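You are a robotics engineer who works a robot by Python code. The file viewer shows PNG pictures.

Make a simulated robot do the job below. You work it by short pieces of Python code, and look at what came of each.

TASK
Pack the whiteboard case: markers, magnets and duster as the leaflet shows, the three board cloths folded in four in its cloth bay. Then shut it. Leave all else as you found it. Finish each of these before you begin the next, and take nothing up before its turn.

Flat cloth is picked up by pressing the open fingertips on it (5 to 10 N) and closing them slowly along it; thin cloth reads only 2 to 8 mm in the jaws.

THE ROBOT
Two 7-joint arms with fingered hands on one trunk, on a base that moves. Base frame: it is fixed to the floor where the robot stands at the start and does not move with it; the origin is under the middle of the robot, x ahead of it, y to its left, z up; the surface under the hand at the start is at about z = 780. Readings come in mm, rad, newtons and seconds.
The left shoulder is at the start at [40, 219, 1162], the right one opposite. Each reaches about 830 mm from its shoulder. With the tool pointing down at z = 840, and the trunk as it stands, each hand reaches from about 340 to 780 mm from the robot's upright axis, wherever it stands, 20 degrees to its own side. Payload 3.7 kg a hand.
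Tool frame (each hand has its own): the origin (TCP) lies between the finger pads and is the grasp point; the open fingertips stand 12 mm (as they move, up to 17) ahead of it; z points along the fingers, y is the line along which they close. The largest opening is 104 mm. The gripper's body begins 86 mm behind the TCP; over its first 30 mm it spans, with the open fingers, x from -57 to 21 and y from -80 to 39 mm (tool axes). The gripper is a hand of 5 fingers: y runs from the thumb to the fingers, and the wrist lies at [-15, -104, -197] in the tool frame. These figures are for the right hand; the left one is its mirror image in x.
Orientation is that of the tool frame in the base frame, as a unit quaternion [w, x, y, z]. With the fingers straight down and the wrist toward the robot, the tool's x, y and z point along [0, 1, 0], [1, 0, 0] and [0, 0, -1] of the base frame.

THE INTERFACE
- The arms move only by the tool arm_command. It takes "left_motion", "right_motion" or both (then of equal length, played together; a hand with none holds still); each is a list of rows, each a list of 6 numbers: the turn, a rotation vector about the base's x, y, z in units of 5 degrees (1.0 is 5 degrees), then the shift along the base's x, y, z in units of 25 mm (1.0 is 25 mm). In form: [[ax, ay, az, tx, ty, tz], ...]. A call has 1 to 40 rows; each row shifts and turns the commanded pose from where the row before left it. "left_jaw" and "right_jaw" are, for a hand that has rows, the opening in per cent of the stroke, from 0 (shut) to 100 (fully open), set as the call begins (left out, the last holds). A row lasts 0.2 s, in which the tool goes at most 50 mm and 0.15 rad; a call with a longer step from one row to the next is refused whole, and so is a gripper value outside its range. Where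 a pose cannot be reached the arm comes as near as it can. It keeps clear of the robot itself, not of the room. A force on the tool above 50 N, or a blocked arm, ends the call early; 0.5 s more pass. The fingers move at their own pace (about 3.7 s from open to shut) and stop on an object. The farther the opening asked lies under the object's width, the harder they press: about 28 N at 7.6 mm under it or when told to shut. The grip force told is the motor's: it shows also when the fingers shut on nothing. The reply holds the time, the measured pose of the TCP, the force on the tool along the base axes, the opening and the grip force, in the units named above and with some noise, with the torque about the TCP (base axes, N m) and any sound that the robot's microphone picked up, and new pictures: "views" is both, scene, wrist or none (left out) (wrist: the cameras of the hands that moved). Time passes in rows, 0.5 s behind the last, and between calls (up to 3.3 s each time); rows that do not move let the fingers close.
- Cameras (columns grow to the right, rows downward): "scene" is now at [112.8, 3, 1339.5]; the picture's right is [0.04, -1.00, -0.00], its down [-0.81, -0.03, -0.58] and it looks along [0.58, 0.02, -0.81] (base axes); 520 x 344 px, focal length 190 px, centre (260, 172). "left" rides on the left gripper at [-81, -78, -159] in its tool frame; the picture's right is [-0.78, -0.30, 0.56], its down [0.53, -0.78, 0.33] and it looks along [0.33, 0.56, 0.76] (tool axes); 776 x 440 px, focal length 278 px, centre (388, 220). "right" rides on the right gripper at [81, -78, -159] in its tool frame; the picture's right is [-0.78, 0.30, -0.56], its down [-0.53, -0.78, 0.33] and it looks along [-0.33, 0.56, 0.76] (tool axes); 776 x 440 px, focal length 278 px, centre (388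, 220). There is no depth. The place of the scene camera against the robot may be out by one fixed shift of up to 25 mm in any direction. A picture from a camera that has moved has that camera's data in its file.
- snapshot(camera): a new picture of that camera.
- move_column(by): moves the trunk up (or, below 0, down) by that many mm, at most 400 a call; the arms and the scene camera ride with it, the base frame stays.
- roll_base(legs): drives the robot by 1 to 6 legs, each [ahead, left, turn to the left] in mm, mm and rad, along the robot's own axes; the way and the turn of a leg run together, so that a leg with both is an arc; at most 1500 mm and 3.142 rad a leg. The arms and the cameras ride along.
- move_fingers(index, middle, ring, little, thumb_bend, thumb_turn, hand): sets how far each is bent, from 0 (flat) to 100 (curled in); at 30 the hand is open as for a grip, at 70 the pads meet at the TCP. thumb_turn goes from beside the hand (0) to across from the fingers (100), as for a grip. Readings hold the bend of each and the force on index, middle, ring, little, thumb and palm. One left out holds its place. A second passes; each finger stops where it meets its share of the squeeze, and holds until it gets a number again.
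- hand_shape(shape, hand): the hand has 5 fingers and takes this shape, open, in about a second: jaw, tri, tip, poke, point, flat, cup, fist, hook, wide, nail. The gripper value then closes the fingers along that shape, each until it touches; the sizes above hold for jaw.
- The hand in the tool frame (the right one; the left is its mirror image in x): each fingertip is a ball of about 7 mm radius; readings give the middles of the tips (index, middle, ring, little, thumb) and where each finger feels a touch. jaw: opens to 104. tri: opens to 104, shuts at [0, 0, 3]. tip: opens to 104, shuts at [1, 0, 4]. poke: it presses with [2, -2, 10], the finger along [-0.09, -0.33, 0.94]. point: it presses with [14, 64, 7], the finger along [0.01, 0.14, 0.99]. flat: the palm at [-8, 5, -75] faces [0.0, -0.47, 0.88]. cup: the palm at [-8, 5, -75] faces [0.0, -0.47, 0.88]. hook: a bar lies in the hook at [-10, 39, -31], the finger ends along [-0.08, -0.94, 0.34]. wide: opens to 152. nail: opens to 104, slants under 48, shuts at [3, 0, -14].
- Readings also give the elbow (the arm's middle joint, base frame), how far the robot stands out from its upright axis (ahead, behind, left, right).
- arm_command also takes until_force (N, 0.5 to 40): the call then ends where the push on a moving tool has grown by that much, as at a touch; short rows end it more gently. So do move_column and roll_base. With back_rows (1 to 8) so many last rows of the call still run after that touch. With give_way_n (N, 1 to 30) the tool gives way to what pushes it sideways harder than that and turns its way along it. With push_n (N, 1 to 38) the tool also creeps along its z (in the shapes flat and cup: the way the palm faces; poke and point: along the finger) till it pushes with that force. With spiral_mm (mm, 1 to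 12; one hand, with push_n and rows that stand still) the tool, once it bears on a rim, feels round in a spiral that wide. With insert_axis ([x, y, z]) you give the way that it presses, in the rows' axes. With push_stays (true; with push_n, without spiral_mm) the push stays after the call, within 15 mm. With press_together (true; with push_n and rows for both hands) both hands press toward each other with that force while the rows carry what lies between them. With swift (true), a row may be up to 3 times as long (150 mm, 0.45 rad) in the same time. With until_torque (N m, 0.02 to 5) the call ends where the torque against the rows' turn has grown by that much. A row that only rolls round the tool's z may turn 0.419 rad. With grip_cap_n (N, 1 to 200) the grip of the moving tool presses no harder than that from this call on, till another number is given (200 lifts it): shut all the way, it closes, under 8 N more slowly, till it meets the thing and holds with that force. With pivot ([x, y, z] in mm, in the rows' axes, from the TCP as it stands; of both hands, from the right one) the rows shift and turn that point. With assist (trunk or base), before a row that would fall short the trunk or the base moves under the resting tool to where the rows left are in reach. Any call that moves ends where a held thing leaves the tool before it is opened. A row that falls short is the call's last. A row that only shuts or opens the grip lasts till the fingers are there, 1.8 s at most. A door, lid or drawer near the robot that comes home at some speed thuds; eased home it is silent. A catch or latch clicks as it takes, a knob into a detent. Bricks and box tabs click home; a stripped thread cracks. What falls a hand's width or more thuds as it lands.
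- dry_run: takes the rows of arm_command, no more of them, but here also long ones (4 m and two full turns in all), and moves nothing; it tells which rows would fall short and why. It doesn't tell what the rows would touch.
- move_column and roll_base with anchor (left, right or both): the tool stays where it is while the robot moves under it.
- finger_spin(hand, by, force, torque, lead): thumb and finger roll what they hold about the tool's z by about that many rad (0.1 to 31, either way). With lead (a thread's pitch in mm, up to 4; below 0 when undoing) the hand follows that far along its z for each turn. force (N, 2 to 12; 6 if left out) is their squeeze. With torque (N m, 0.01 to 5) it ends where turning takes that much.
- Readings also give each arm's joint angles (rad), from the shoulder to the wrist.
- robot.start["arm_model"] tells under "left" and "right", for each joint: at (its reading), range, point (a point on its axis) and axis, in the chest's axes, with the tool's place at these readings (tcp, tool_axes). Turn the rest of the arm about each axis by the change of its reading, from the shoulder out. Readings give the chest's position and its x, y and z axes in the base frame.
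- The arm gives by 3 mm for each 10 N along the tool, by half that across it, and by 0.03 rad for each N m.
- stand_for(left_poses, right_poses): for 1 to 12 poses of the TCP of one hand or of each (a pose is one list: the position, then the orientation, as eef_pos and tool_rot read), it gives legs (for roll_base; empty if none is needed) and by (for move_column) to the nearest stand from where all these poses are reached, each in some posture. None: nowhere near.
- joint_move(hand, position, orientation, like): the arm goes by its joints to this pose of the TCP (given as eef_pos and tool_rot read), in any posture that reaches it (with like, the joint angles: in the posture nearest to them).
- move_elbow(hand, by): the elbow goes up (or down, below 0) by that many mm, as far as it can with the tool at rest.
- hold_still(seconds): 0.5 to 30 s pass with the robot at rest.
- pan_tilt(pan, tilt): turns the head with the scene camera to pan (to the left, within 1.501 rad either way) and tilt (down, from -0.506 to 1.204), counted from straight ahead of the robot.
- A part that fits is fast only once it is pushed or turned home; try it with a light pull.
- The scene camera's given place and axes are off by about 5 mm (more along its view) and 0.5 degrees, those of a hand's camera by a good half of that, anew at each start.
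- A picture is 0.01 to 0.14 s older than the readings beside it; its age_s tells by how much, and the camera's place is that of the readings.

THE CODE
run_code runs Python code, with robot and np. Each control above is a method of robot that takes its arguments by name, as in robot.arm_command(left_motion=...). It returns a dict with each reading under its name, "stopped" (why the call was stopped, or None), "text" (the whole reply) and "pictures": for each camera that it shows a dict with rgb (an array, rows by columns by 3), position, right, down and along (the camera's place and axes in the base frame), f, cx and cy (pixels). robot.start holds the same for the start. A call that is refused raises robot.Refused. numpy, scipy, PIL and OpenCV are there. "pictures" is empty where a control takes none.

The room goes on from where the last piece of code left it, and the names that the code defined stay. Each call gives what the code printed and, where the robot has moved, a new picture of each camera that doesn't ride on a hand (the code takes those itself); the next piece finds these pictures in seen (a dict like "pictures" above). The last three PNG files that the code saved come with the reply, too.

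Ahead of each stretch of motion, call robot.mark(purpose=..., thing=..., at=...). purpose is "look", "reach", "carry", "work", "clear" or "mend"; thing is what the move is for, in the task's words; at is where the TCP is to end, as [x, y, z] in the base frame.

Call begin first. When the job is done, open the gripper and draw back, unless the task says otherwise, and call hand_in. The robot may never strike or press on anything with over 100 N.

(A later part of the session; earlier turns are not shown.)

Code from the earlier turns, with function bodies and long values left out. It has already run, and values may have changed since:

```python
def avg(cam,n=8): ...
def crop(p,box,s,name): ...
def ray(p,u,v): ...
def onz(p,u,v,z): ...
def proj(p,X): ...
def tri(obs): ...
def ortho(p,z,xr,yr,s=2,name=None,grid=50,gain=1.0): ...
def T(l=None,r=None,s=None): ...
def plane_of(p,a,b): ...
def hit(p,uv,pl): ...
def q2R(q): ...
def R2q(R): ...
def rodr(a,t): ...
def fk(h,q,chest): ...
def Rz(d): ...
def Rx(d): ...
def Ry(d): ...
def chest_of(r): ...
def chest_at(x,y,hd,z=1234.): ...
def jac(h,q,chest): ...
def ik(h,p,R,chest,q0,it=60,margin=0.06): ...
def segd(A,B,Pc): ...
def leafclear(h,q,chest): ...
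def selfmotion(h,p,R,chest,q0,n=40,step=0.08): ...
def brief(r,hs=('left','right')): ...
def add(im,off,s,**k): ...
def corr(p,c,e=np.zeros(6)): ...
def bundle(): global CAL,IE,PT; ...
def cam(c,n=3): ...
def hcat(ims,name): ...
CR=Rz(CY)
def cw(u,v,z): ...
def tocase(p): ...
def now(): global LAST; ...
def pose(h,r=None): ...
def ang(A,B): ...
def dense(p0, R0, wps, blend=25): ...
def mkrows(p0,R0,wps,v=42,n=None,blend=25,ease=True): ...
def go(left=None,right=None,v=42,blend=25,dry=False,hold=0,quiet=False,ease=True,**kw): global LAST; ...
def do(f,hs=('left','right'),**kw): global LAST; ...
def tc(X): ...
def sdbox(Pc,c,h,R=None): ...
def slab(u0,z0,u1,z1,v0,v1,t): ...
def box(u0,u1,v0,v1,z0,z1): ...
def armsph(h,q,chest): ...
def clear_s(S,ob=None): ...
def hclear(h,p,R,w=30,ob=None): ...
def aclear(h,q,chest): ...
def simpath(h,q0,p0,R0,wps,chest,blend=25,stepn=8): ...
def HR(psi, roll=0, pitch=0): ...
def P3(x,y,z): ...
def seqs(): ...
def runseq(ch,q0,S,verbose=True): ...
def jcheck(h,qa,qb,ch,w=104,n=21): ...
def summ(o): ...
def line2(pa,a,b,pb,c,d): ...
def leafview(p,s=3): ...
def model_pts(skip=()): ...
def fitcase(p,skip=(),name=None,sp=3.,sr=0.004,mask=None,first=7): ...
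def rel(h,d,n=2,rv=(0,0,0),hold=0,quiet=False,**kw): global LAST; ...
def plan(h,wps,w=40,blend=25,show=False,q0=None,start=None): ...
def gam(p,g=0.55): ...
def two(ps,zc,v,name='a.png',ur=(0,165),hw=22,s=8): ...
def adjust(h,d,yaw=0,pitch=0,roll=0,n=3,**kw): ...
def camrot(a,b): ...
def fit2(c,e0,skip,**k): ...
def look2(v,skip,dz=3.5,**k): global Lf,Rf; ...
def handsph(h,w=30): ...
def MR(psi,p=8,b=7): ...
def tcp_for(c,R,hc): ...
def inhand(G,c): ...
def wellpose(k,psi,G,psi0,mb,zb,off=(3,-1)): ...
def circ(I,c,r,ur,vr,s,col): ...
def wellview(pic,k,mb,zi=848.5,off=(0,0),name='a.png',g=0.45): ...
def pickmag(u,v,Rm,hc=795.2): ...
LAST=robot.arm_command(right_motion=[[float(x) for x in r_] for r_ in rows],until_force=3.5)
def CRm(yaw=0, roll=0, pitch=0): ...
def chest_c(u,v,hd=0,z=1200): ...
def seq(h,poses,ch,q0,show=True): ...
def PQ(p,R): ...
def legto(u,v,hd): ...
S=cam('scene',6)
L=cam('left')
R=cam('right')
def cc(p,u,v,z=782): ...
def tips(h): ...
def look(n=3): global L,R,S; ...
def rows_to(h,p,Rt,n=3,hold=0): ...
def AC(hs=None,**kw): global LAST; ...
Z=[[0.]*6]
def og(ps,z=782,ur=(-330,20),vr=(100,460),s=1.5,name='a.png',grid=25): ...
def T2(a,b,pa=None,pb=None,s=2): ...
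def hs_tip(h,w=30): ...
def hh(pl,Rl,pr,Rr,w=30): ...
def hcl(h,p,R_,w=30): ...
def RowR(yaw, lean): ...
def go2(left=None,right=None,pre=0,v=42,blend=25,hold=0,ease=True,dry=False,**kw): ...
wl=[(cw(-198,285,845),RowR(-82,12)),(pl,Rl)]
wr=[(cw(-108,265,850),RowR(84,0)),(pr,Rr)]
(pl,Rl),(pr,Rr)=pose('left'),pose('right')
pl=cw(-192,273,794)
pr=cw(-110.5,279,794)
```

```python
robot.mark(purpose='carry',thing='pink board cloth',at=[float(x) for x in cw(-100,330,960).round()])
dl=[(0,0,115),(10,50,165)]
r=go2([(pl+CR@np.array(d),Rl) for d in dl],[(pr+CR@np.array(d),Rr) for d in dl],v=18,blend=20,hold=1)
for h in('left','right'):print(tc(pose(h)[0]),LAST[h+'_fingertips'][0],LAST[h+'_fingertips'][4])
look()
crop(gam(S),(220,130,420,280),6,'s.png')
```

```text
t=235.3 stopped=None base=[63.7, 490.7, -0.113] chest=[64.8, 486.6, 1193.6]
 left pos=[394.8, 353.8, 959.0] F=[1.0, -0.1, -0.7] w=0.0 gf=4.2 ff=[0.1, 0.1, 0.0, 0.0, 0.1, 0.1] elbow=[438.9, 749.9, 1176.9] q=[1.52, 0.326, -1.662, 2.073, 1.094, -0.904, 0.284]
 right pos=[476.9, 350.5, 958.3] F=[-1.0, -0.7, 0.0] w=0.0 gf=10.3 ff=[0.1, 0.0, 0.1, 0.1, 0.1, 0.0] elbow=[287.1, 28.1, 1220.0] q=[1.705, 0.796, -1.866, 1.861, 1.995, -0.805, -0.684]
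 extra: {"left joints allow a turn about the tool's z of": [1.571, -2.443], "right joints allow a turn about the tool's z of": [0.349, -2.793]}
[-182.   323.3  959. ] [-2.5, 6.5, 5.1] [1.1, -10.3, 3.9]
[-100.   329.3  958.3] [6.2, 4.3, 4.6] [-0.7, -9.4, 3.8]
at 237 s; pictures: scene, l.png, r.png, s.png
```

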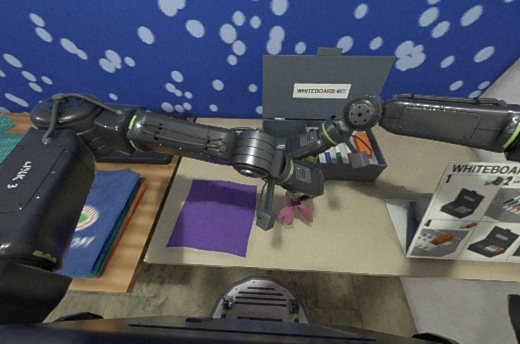

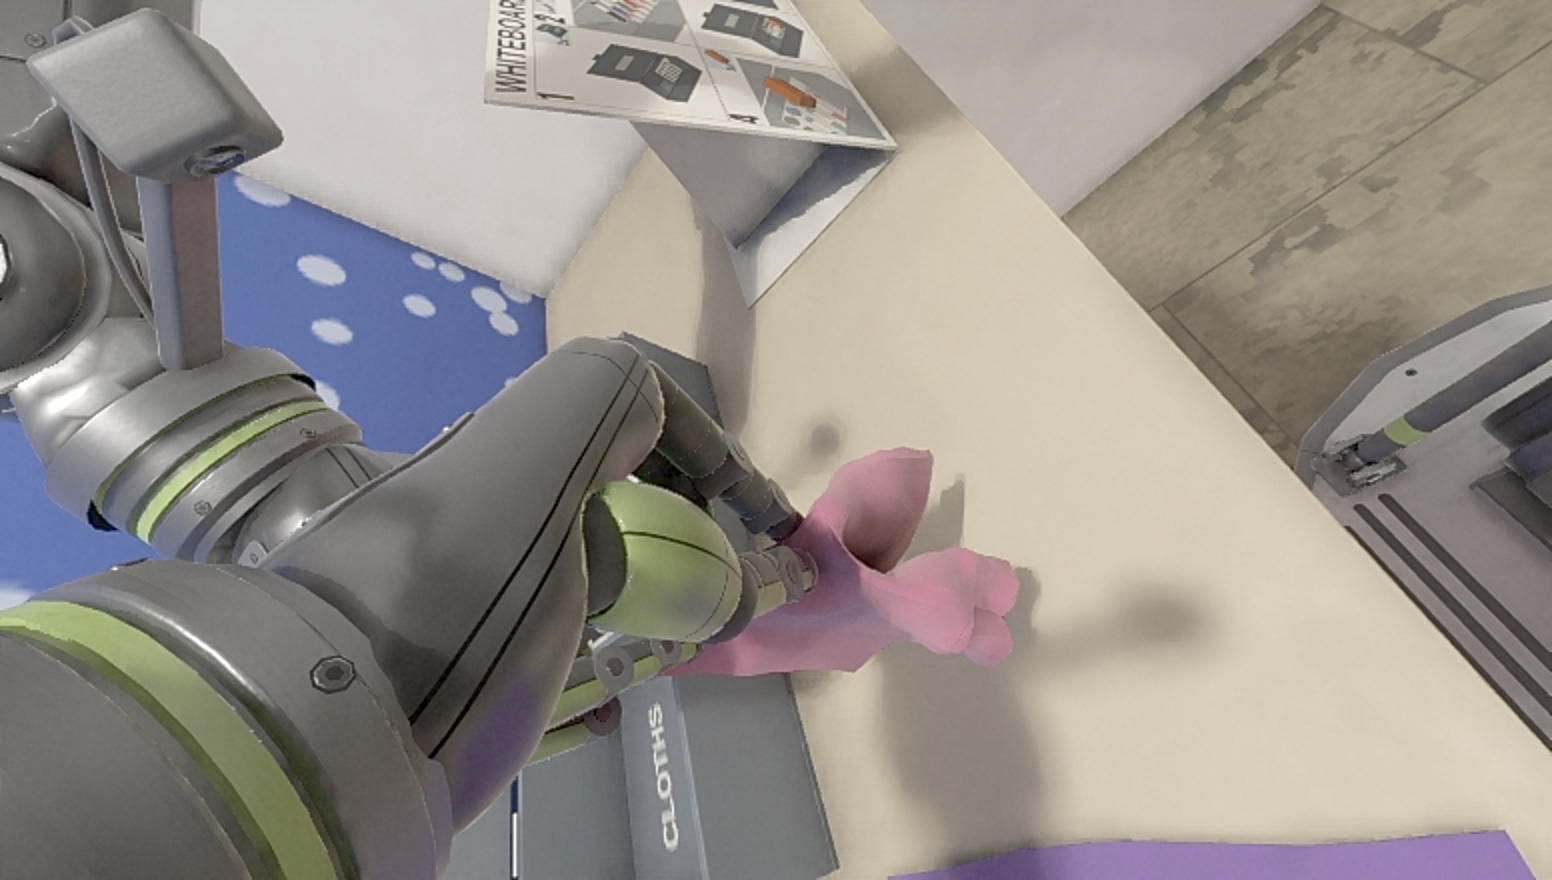

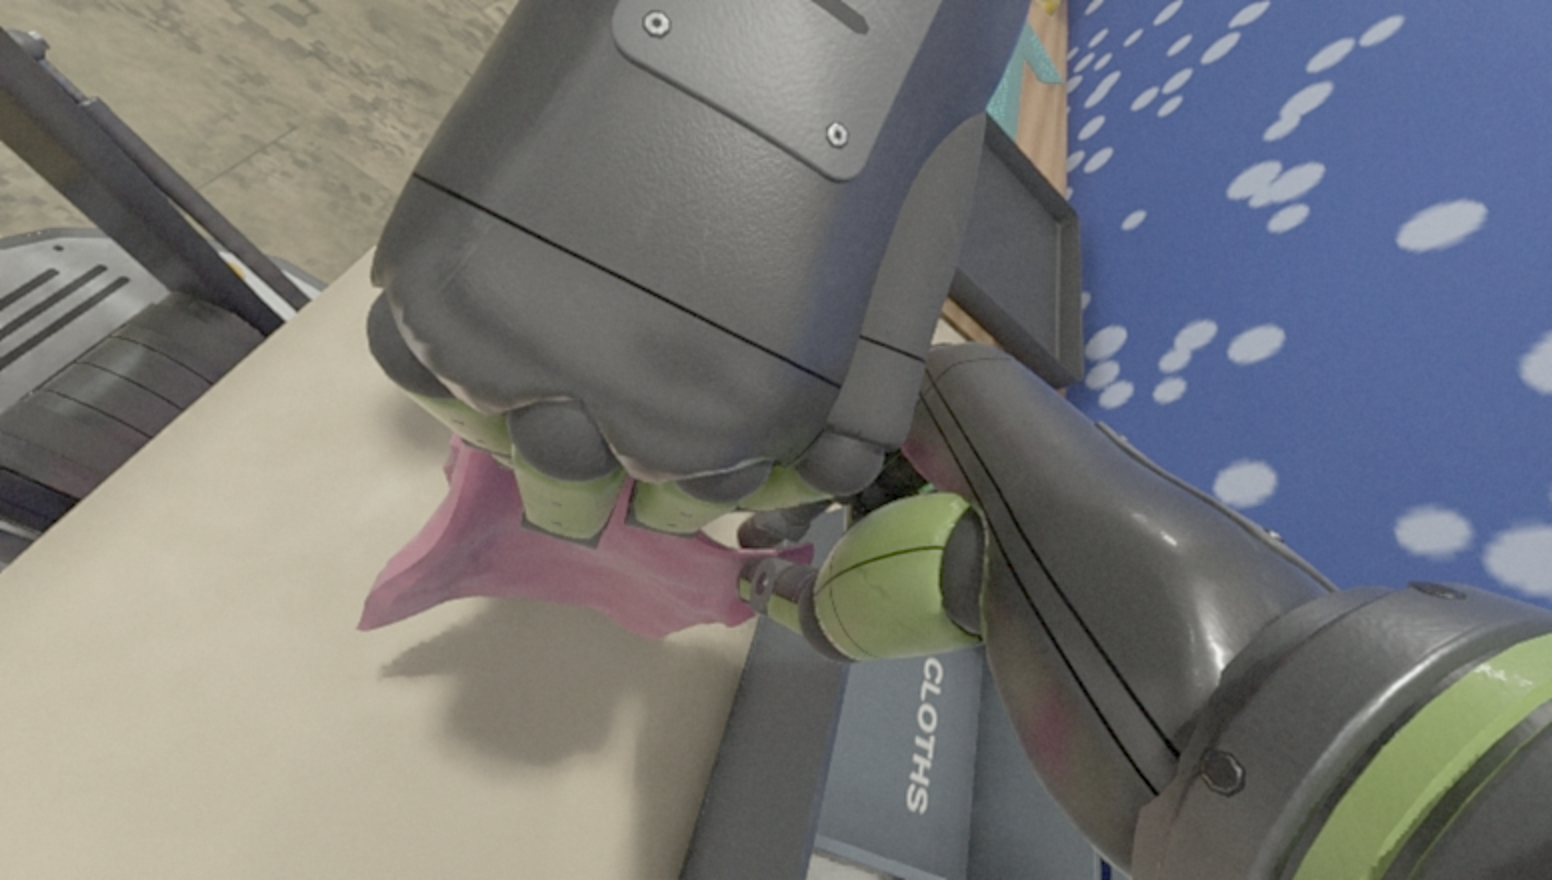

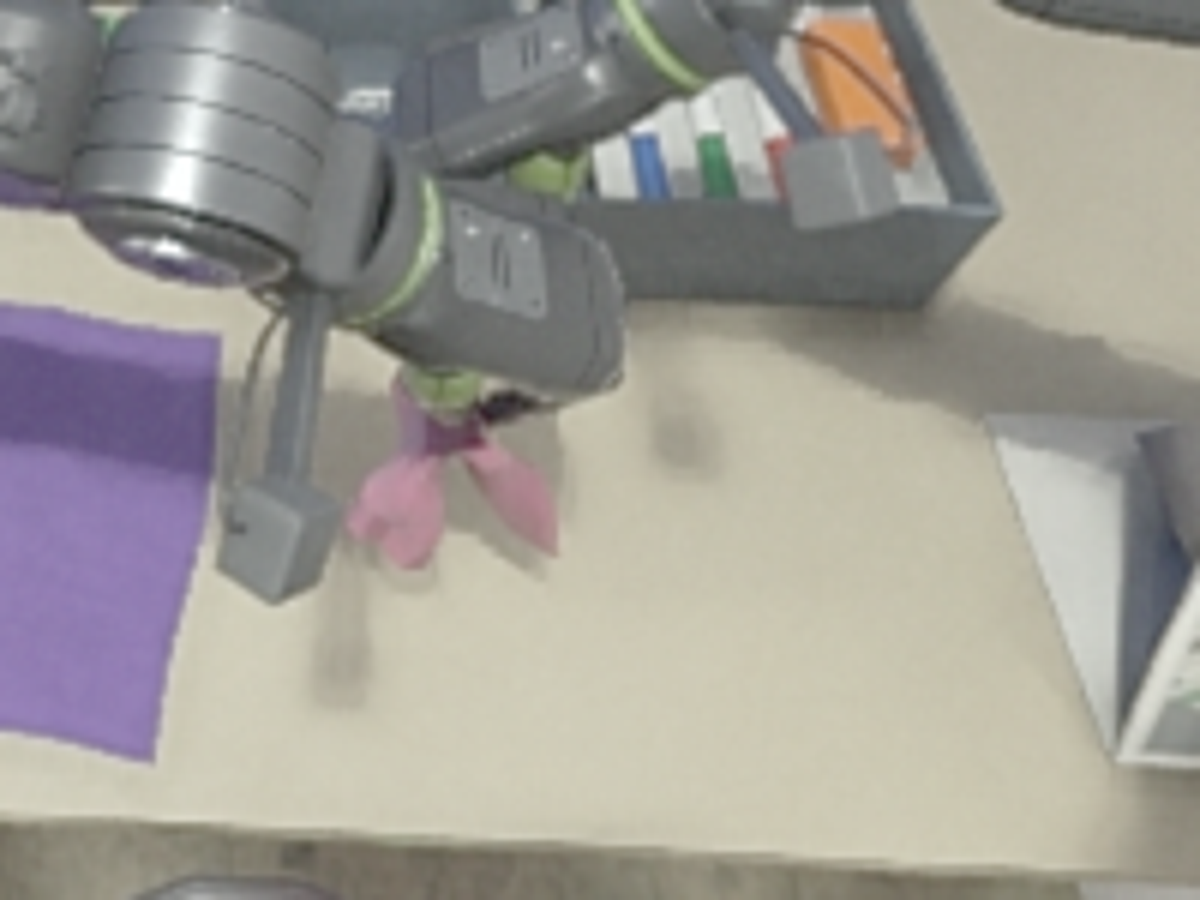

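```python
def T3(*obs):
    X,e=tri(list(obs));return tc(X).round(1),e
print(T3((L,931/2,452/2),(R,358/2,630/2),(S,220+556/6,130+555/6)))
print(T3((L,1018/2,590/2),(S,220+420/6,130+568/6)),T3((L,1005/2,662/2),(S,220+350/6,130+525/6)))
for p in (L,R,S):print(tc(p['position']))
for z in(840,850):print(z,cc(R,660/2,637/2,z),cc(R,740/2,625/2,z),cc(L,855/2,671/2,z))
crop(gam(L),(320,200,530,350),7,'a.png');crop(gam(R),(160,200,420,340),5.5,'b.png')
```

```text
(array([-200.3,  268.3,  842.3]), [1.3, 1.2, 1.2])
(array([-153.9,  315.1,  692.2]), [0.2, 0.2]) (array([-188.2,  370.3,  841.9]), [1.6, 1.6])
[-297.1  400.4 1096.4]
[-187.4  253.9 1114.9]
[-414.8  410.6 1384.3]
840 [-83.4 311.4 840. ] [-42.4 334.  840. ] [-106.3  347.1  840. ]
850 [-87.2 309.3 850. ] [-47.7 331.1 850. ] [-113.7  349.2  850. ]
at 237 s; pictures: a.png, b.png
```

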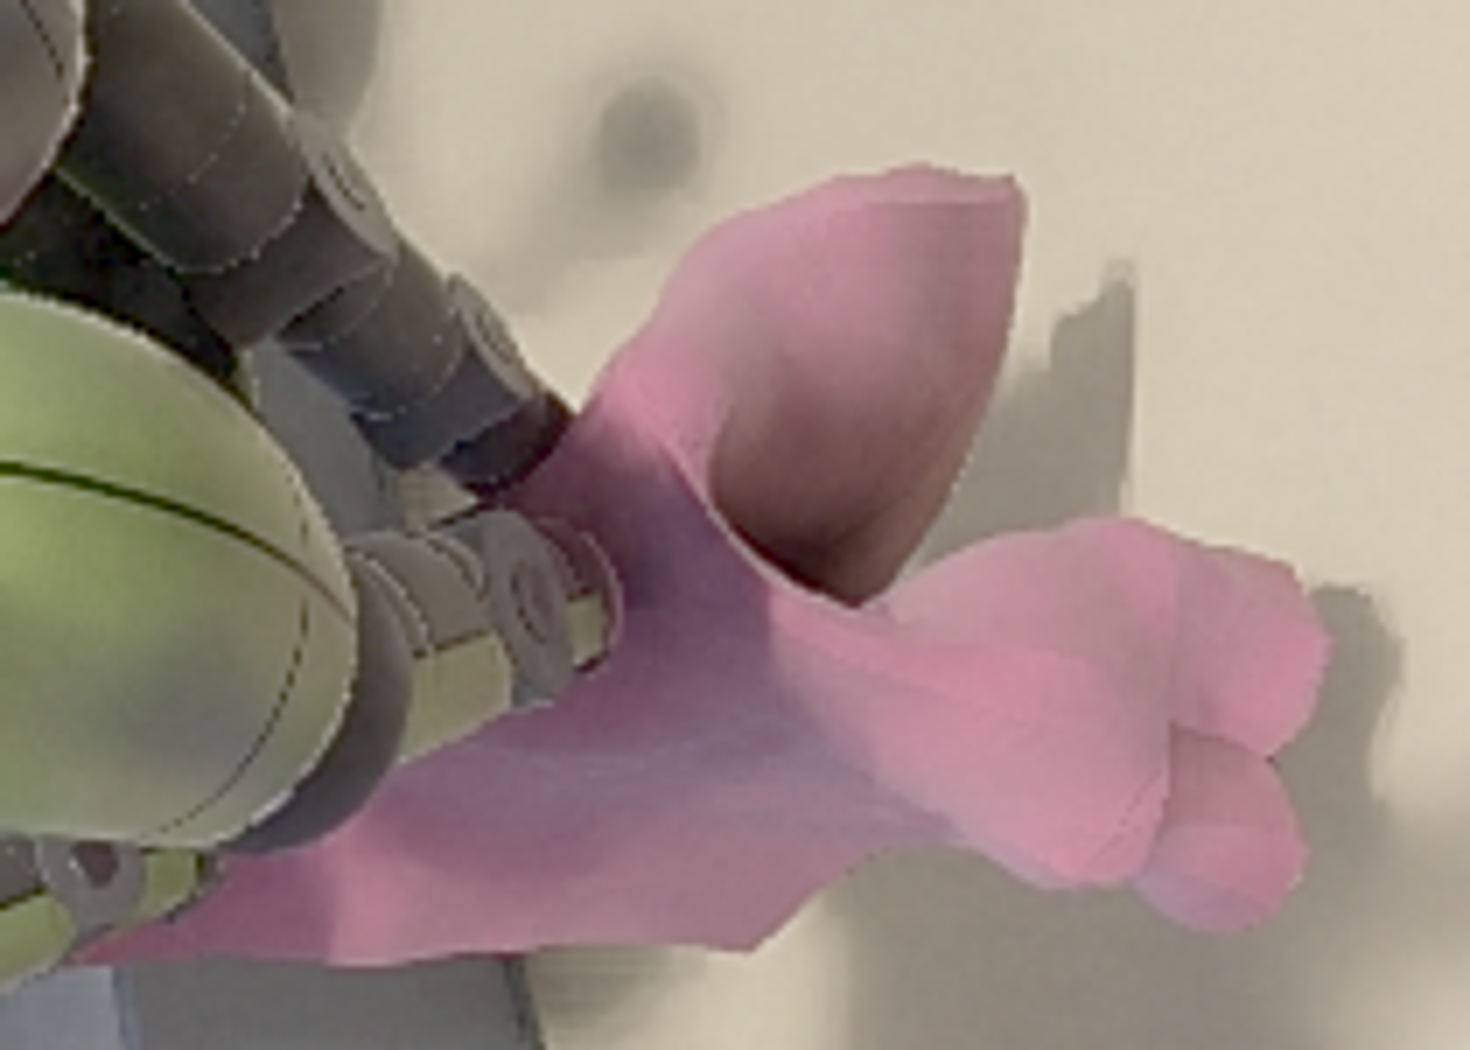

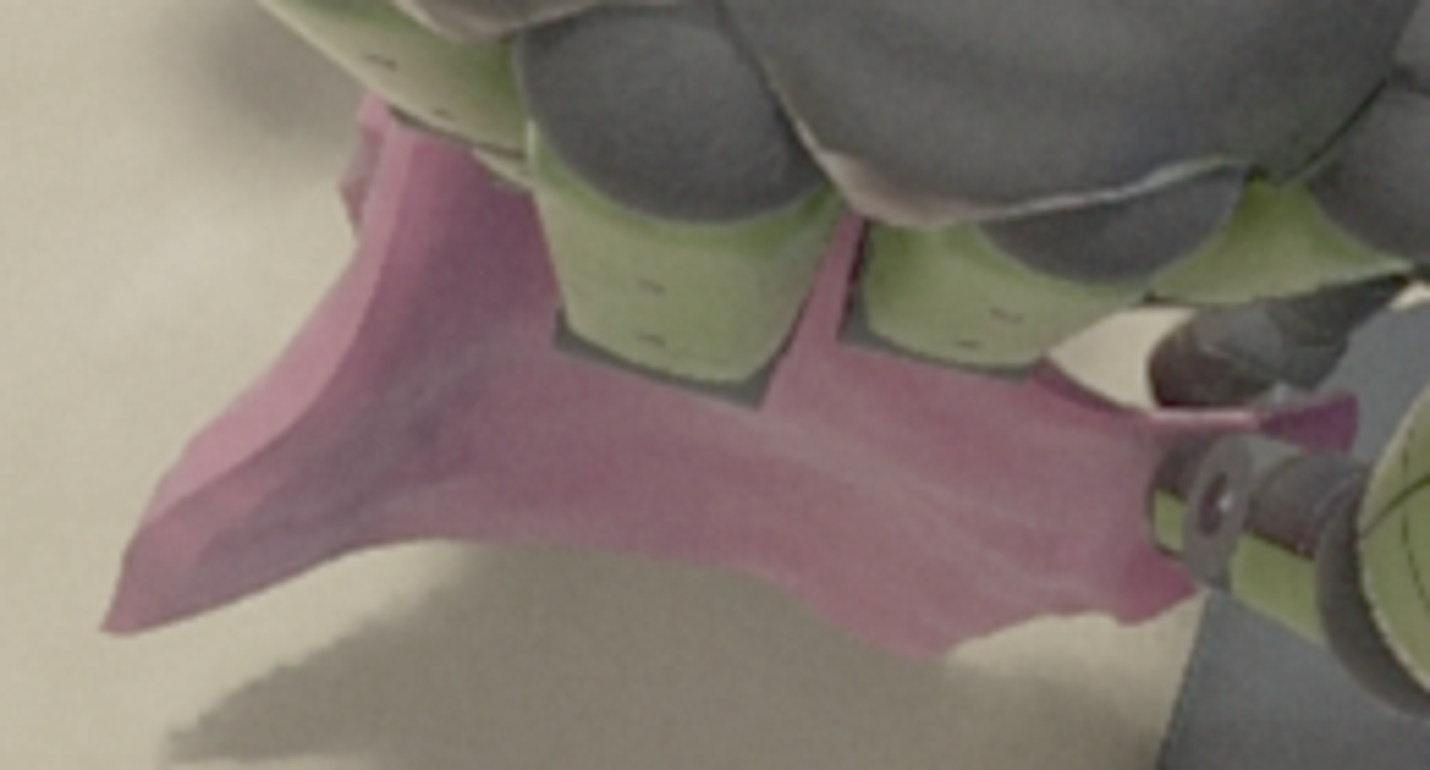

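```python
Rl,Rr=pose('left')[1],pose('right')[1]
wl=[(cw(-150,350,1012),Rl),(cw(-62,375,1018),Rl)];wr=[(cw(-68,356,1012),Rr),(cw(20,378,1018),Rr)]
ql=plan('left',wl);qr=plan('right',wr)
ch2=chest_c(-404.5,418,0,1194)
for h,q,R_,P in(('left',ql,Rl,[(60,375,1018),(60,385,940),(60,414,906),(60,375,900),(60,340,886),(60,292,822)]),('right',qr,Rr,[(142,378,1018),(142,385,940),(142,405,897),(142,365,877),(142,330,852),(142,294,820)])):
    P=[(cw(*p),R_) for p in P];seq(h,P,ch2,q);print([hcl(h,*p,w=0) for p in P],hcl(h,*P[-1],w=25))
```

```text
left fail 0 arm (299.0, 'lwall', 17) hand (141.1, 'front', 19) @16/17 lim 0.45 j4 jump 0.05 min|q6| 0.89 q [1.6, 0.44, -1.55, 1.73, 1.6, -0.91, -0.32] elbow [ 432.  786. 1204.]
right fail 0 arm (137.2, 'leaf', 11) hand (111.9, 'front', 19) @0/17 lim 0.66 j4 jump 0.06 min|q6| 0.81 q [1.7, 0.44, -1.72, 1.22, 2.2, -1.07, -0.91] elbow [ 356.  116. 1228.]
   left [ 60. 385. 940.] fail 0 lim 0.78 j4 [1.47, 0.47, -1.63, 1.72, 1.48, -0.79, -0.35] el [328. 345. -30.] wr [435.  74. -60.] (186.9, 'lid', 17) (53.3, 'lwall', 13)
   left [ 60. 414. 906.] fail 0 lim 0.78 j4 [1.41, 0.54, -1.66, 1.74, 1.46, -0.73, -0.43] el [315. 367. -47.] wr [434. 103. -94.] (186.9, 'lid', 17) (18.7, 'lwall', 13)
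   left [ 60. 375. 900.] fail 0 lim 0.78 j4 [1.4, 0.43, -1.67, 1.67, 1.41, -0.73, -0.35] el [329. 333. -52.] wr [ 435.   64. -100.] (176.7, 'lid', 17) (24.0, 'lwall', 13)
   left [ 60. 340. 886.] fail 0 lim 0.72 j2 [1.37, 0.32, -1.68, 1.59, 1.36, -0.71, -0.3] el [338. 301. -61.] wr [ 435.   29. -114.] (160.1, 'front', 19) (39.7, 'front', 16)
   left [ 60. 292. 822.] fail 0 lim 0.55 j2 [1.26, 0.15, -1.73, 1.38, 1.28, -0.63, -0.31] el [338. 246. -99.] wr [ 435.  -19. -178.] (96.0, 'front', 19) (-9.9, 'div', 15)
[(135.4, 'lwall', 13), (58.9, 'lwall', 13), (17.7, 'lwall', 13), (36.8, 'lwall', 26), (39.2, 'front', 15), (8.0, 'div', 14)] (1.8, 'div', 14)
   right [142. 385. 940.] fail 0 lim 0.66 j5 [1.56, 0.4, -1.76, 1.18, 2.16, -0.96, -0.98] el [ 337. -325.   -6.] wr [ 556. -138.  -57.] (65.0, 'lid', 19) (52.9, 'lwall', 18)
   right [142. 405. 897.] fail 0 lim 0.70 j5 [1.48, 0.34, -1.77, 1.12, 2.14, -0.9, -1.0] el [ 342. -305.  -30.] wr [ 556. -118. -100.] (57.3, 'lid', 19) (8.1, 'lwall', 18)
   right [142. 365. 877.] fail 0 lim 0.71 j5 [1.44, 0.42, -1.76, 1.13, 2.15, -0.91, -1.09] el [ 332. -330.  -41.] wr [ 556. -157. -119.] (55.6, 'lid', 19) (18.3, 'lwall', 17)
   right [142. 330. 852.] fail 0 lim 0.70 j5 [1.39, 0.48, -1.75, 1.11, 2.16, -0.91, -1.19] el [ 323. -346.  -55.] wr [ 556. -193. -144.] (53.1, 'lid', 19) (28.0, 'back', 21)
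   right [142. 294. 820.] fail 0 lim 0.68 j5 [1.32, 0.51, -1.73, 1.04, 2.18, -0.93, -1.31] el [ 314. -357.  -74.] wr [ 556. -229. -177.] (34.9, 'leaf', 7) (-6.4, 'div', 11)
[(68.5, 'lid', 9), (53.5, 'lid', 9), (10.9, 'lwall', 16), (34.0, 'lwall', 24), (28.0, 'back', 19), (1.1, 'div', 11)] (-5.2, 'div', 11)
at 237 s; pictures: none, as the robot has not moved
```

```python
robot.mark(purpose='carry',thing='pink board cloth',at=[float(x) for x in cw(142,368,935).round()])
wl=[(cw(-160,335,1012),Rl),(cw(-62,345,1020),Rl)];wr=[(cw(-78,340,1012),Rr),(cw(20,348,1020),Rr)]
r=go2(wl,wr,v=24,blend=25)
do('roll_base',legs=[legto(-404.5,422,0)])
for h in('left','right'):print(tc(pose(h)[0]),LAST[h+'_fingertips'][0],LAST[h+'_fingertips'][4])
look()
crop(gam(S),(180,110,420,290),5,'s.png')
```

```text
t=238.9 stopped=None base=[63.7, 490.7, -0.113] chest=[65.5, 487.3, 1194.7]
 left pos=[516.3, 362.2, 1020.7] F=[1.9, 0.0, -0.4] w=0.0 gf=4.3 ff=[0.1, 0.0, 0.0, 0.1, 0.0, 0.0] elbow=[438.2, 759.9, 1207.9] q=[1.613, 0.36, -1.552, 1.693, 1.562, -0.911, -0.265]
 right pos=[598.6, 355.6, 1020.5] F=[-2.0, -0.1, -0.1] w=0.0 gf=9.6 ff=[0.0, 0.1, 0.0, 0.0, 0.1, 0.1] elbow=[343.9, 96.0, 1231.0] q=[1.707, 0.515, -1.724, 1.262, 2.211, -1.093, -0.939]
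 extra: {"left joints allow a turn about the tool's z of": [1.571, -3.142], "right joints allow a turn about the tool's z of": [1.571, -1.047]}
t=241.4 stopped=None base=[183.0, 473.3, -0.111] chest=[186.7, 473.8, 1194.6]
 left pos=[637.2, 349.1, 1019.8] F=[1.3, 0.0, -0.4] w=0.0 gf=5.0 ff=[0.1, 0.1, 0.0, 0.0, 0.0, 0.0] elbow=[558.1, 747.0, 1208.0] q=[1.611, 0.36, -1.553, 1.693, 1.56, -0.911, -0.265]
 right pos=[719.3, 342.7, 1020.0] F=[-1.3, 0.0, 0.2] w=0.0 gf=9.4 ff=[0.1, 0.1, 0.0, 0.0, 0.1, 0.0] elbow=[463.9, 83.0, 1230.9] q=[1.707, 0.517, -1.724, 1.265, 2.21, -1.091, -0.937]
[  59.4  346.  1019.8] [-1.4, 5.3, 4.1] [1.1, -10.3, 3.9]
[ 141.7  349.  1020. ] [6.2, 4.3, 4.6] [-0.7, -9.4, 3.8]
at 242 s; pictures: scene, l.png, r.png, s.png
```

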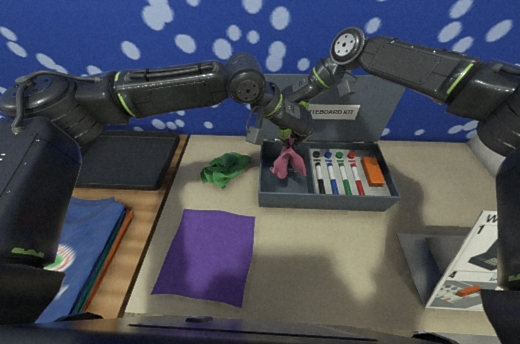

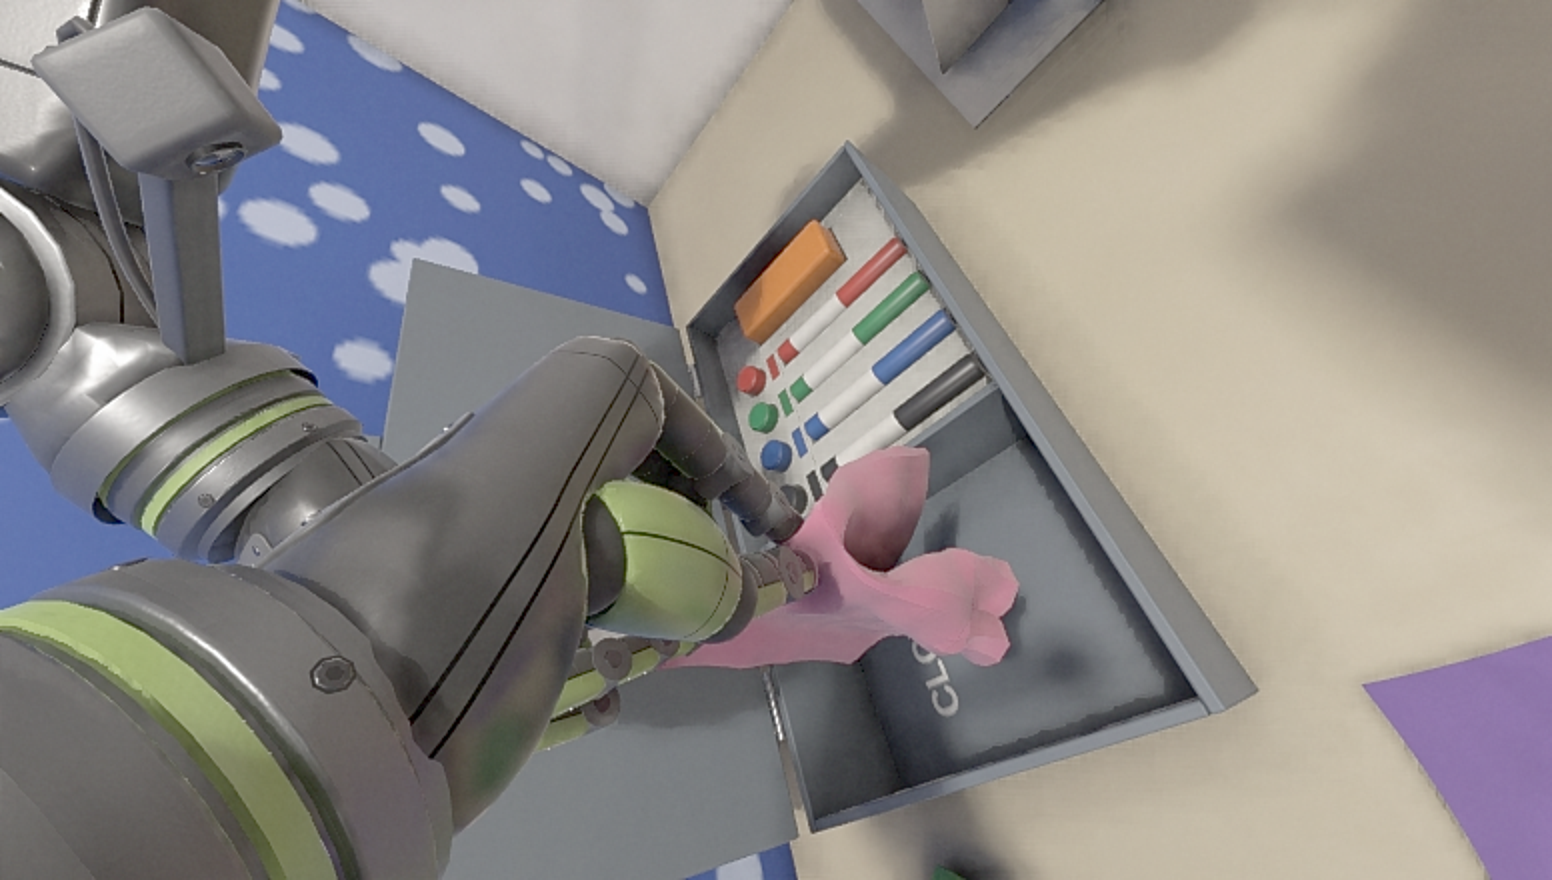

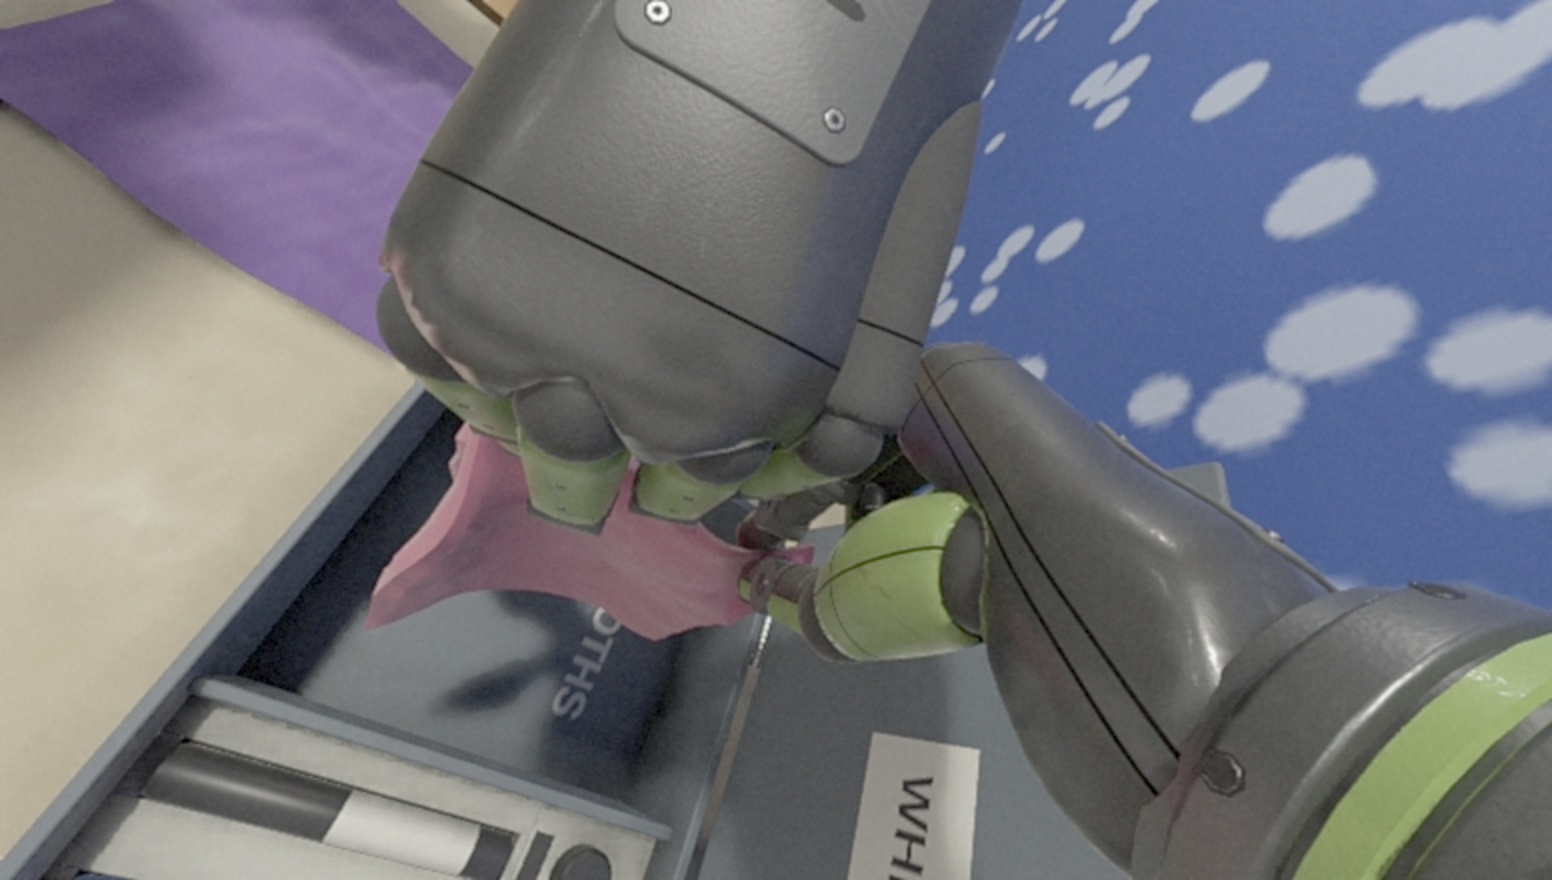

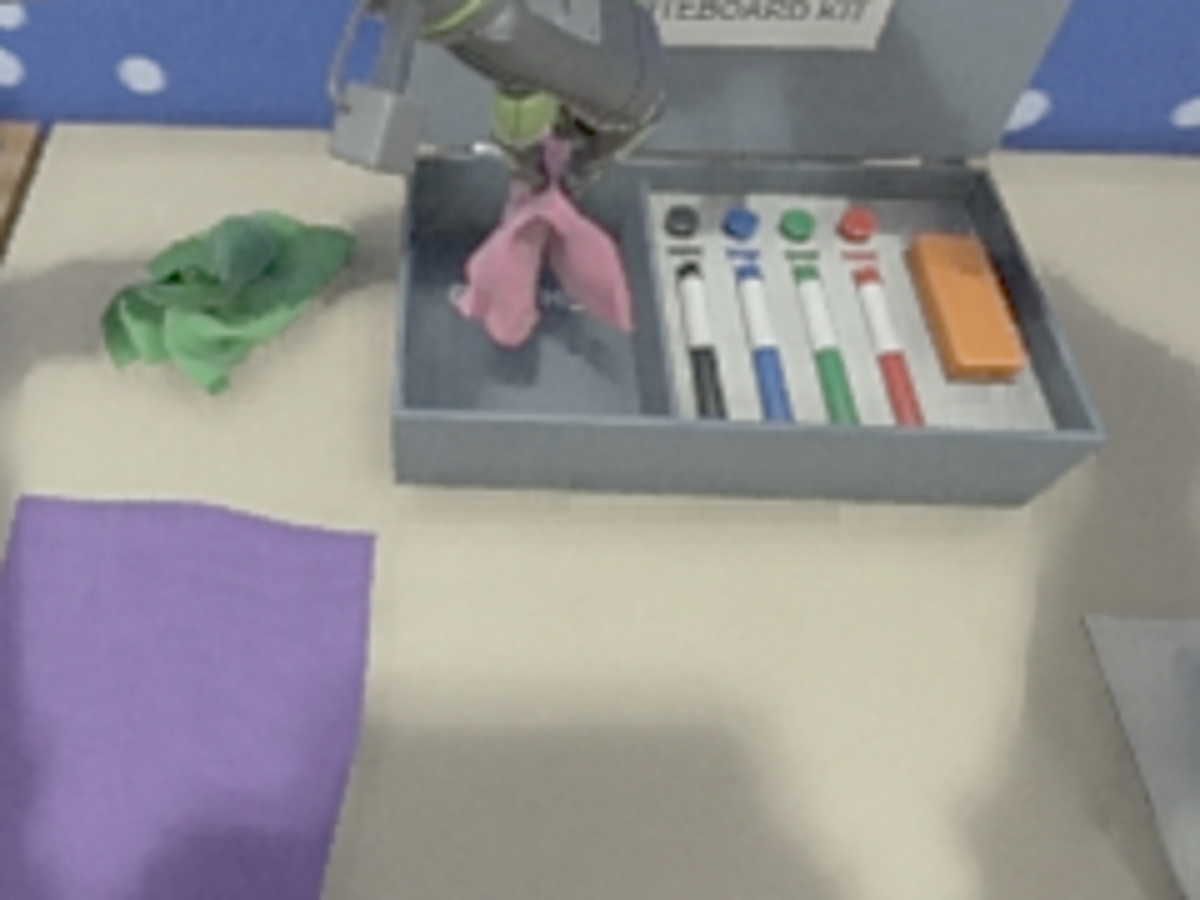

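```python
print('L front-left outer top',cc(L,1224/2,709/2,878),'back-left',cc(L,811/2,833/2,878),'front-right',cc(L,847/2,141/2,878))
print('R divider',cc(R,203/2,685/2,863),cc(R,668/2,830/2,863))
print('L floor',cc(L,1028/2,434/2,784),cc(L,905/2,790/2,784))
Rl,Rr=pose('left')[1],pose('right')[1]
PL=[(62,360,975),(62,385,935),(62,414,912)];PR=[(141,362,975),(141,385,935),(141,406,903)]
wl=[(cw(*p),Rl) for p in PL];wr=[(cw(*p),Rr) for p in PR]
print(hh(*wl[-1],*wr[-1],0));go2(wl,wr,v=18,dry=True)
```

```text
L front-left outer top [ -4.2 433.7 878. ] back-left [220.4 433.7 878. ] front-right [ -4.3  11.1 878. ]
R divider [  7.  256.1 863. ] [215.4 255.2 863. ]
L floor [ 20.4 258.5 784. ] [215.3 429.3 784. ]
(15.7, 9, 4)
9 every row is in reach
left fingertips at the last pose, as now bent (base frame): [[645.0, 411.0, 908.0], [643.0, 420.0, 968.0], [658.0, 421.0, 980.0], [668.0, 421.0, 987.0], [650.0, 426.0, 908.0]]
right fingertips at the last pose, as now bent (base frame): [[719.0, 404.0, 899.0], [732.0, 396.0, 963.0], [748.0, 390.0, 970.0], [759.0, 388.0, 974.0], [724.0, 389.0, 899.0]]
at 242 s; pictures: scene
```

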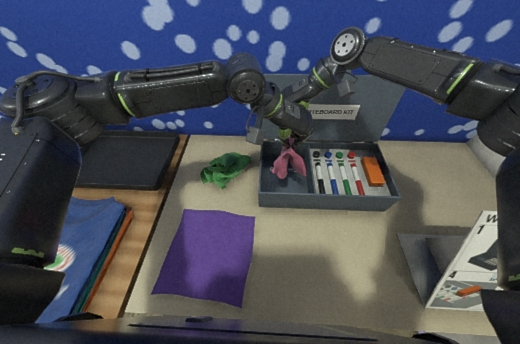

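```python
robot.mark(purpose='carry',thing='pink board cloth',at=[float(x) for x in cw(141,305,827).round()])
PL=[(62,364,975),(62,388,936),(62,415,913)];PR=[(141,366,975),(141,390,936),(141,411,906)]
wl=[(cw(*p),Rl) for p in PL];wr=[(cw(*p),Rr) for p in PR]
r=go2(wl,wr,v=17,blend=15)
for h in('left','right'):print(tc(pose(h)[0]),LAST[h+'_fingertips'][0],LAST[h+'_fingertips'][4])
look()
crop(gam(S),(230,120,350,220),10,'s.png')
```

```text
t=244.8 stopped=None base=[182.9, 473.3, -0.111] chest=[186.1, 474.6, 1194.6]
 left pos=[647.4, 416.3, 913.5] F=[0.6, 0.1, -0.6] w=0.0 gf=5.1 ff=[0.1, 0.1, 0.0, 0.0, 0.0, 0.0] elbow=[539.1, 803.0, 1151.0] q=[1.419, 0.543, -1.648, 1.751, 1.459, -0.752, -0.417]
 right pos=[725.3, 403.7, 907.1] F=[-0.9, -0.2, 0.1] w=0.0 gf=10.1 ff=[0.0, 0.0, 0.0, 0.1, 0.1, 0.0] elbow=[489.0, 128.9, 1172.0] q=[1.506, 0.351, -1.766, 1.168, 2.119, -0.895, -0.955]
 extra: {"left joints allow a turn about the tool's z of": [1.745, -2.967], "right joints allow a turn about the tool's z of": [0.524, -0.698]}
[ 61.9 414.  913.5] [-1.4, 5.3, 4.1] [1.1, -10.3, 3.9]
[140.8 410.3 907.1] [5.7, 3.1, 3.6] [-1.1, -10.2, 2.4]
at 245 s; pictures: scene, l.png, r.png, s.png
```

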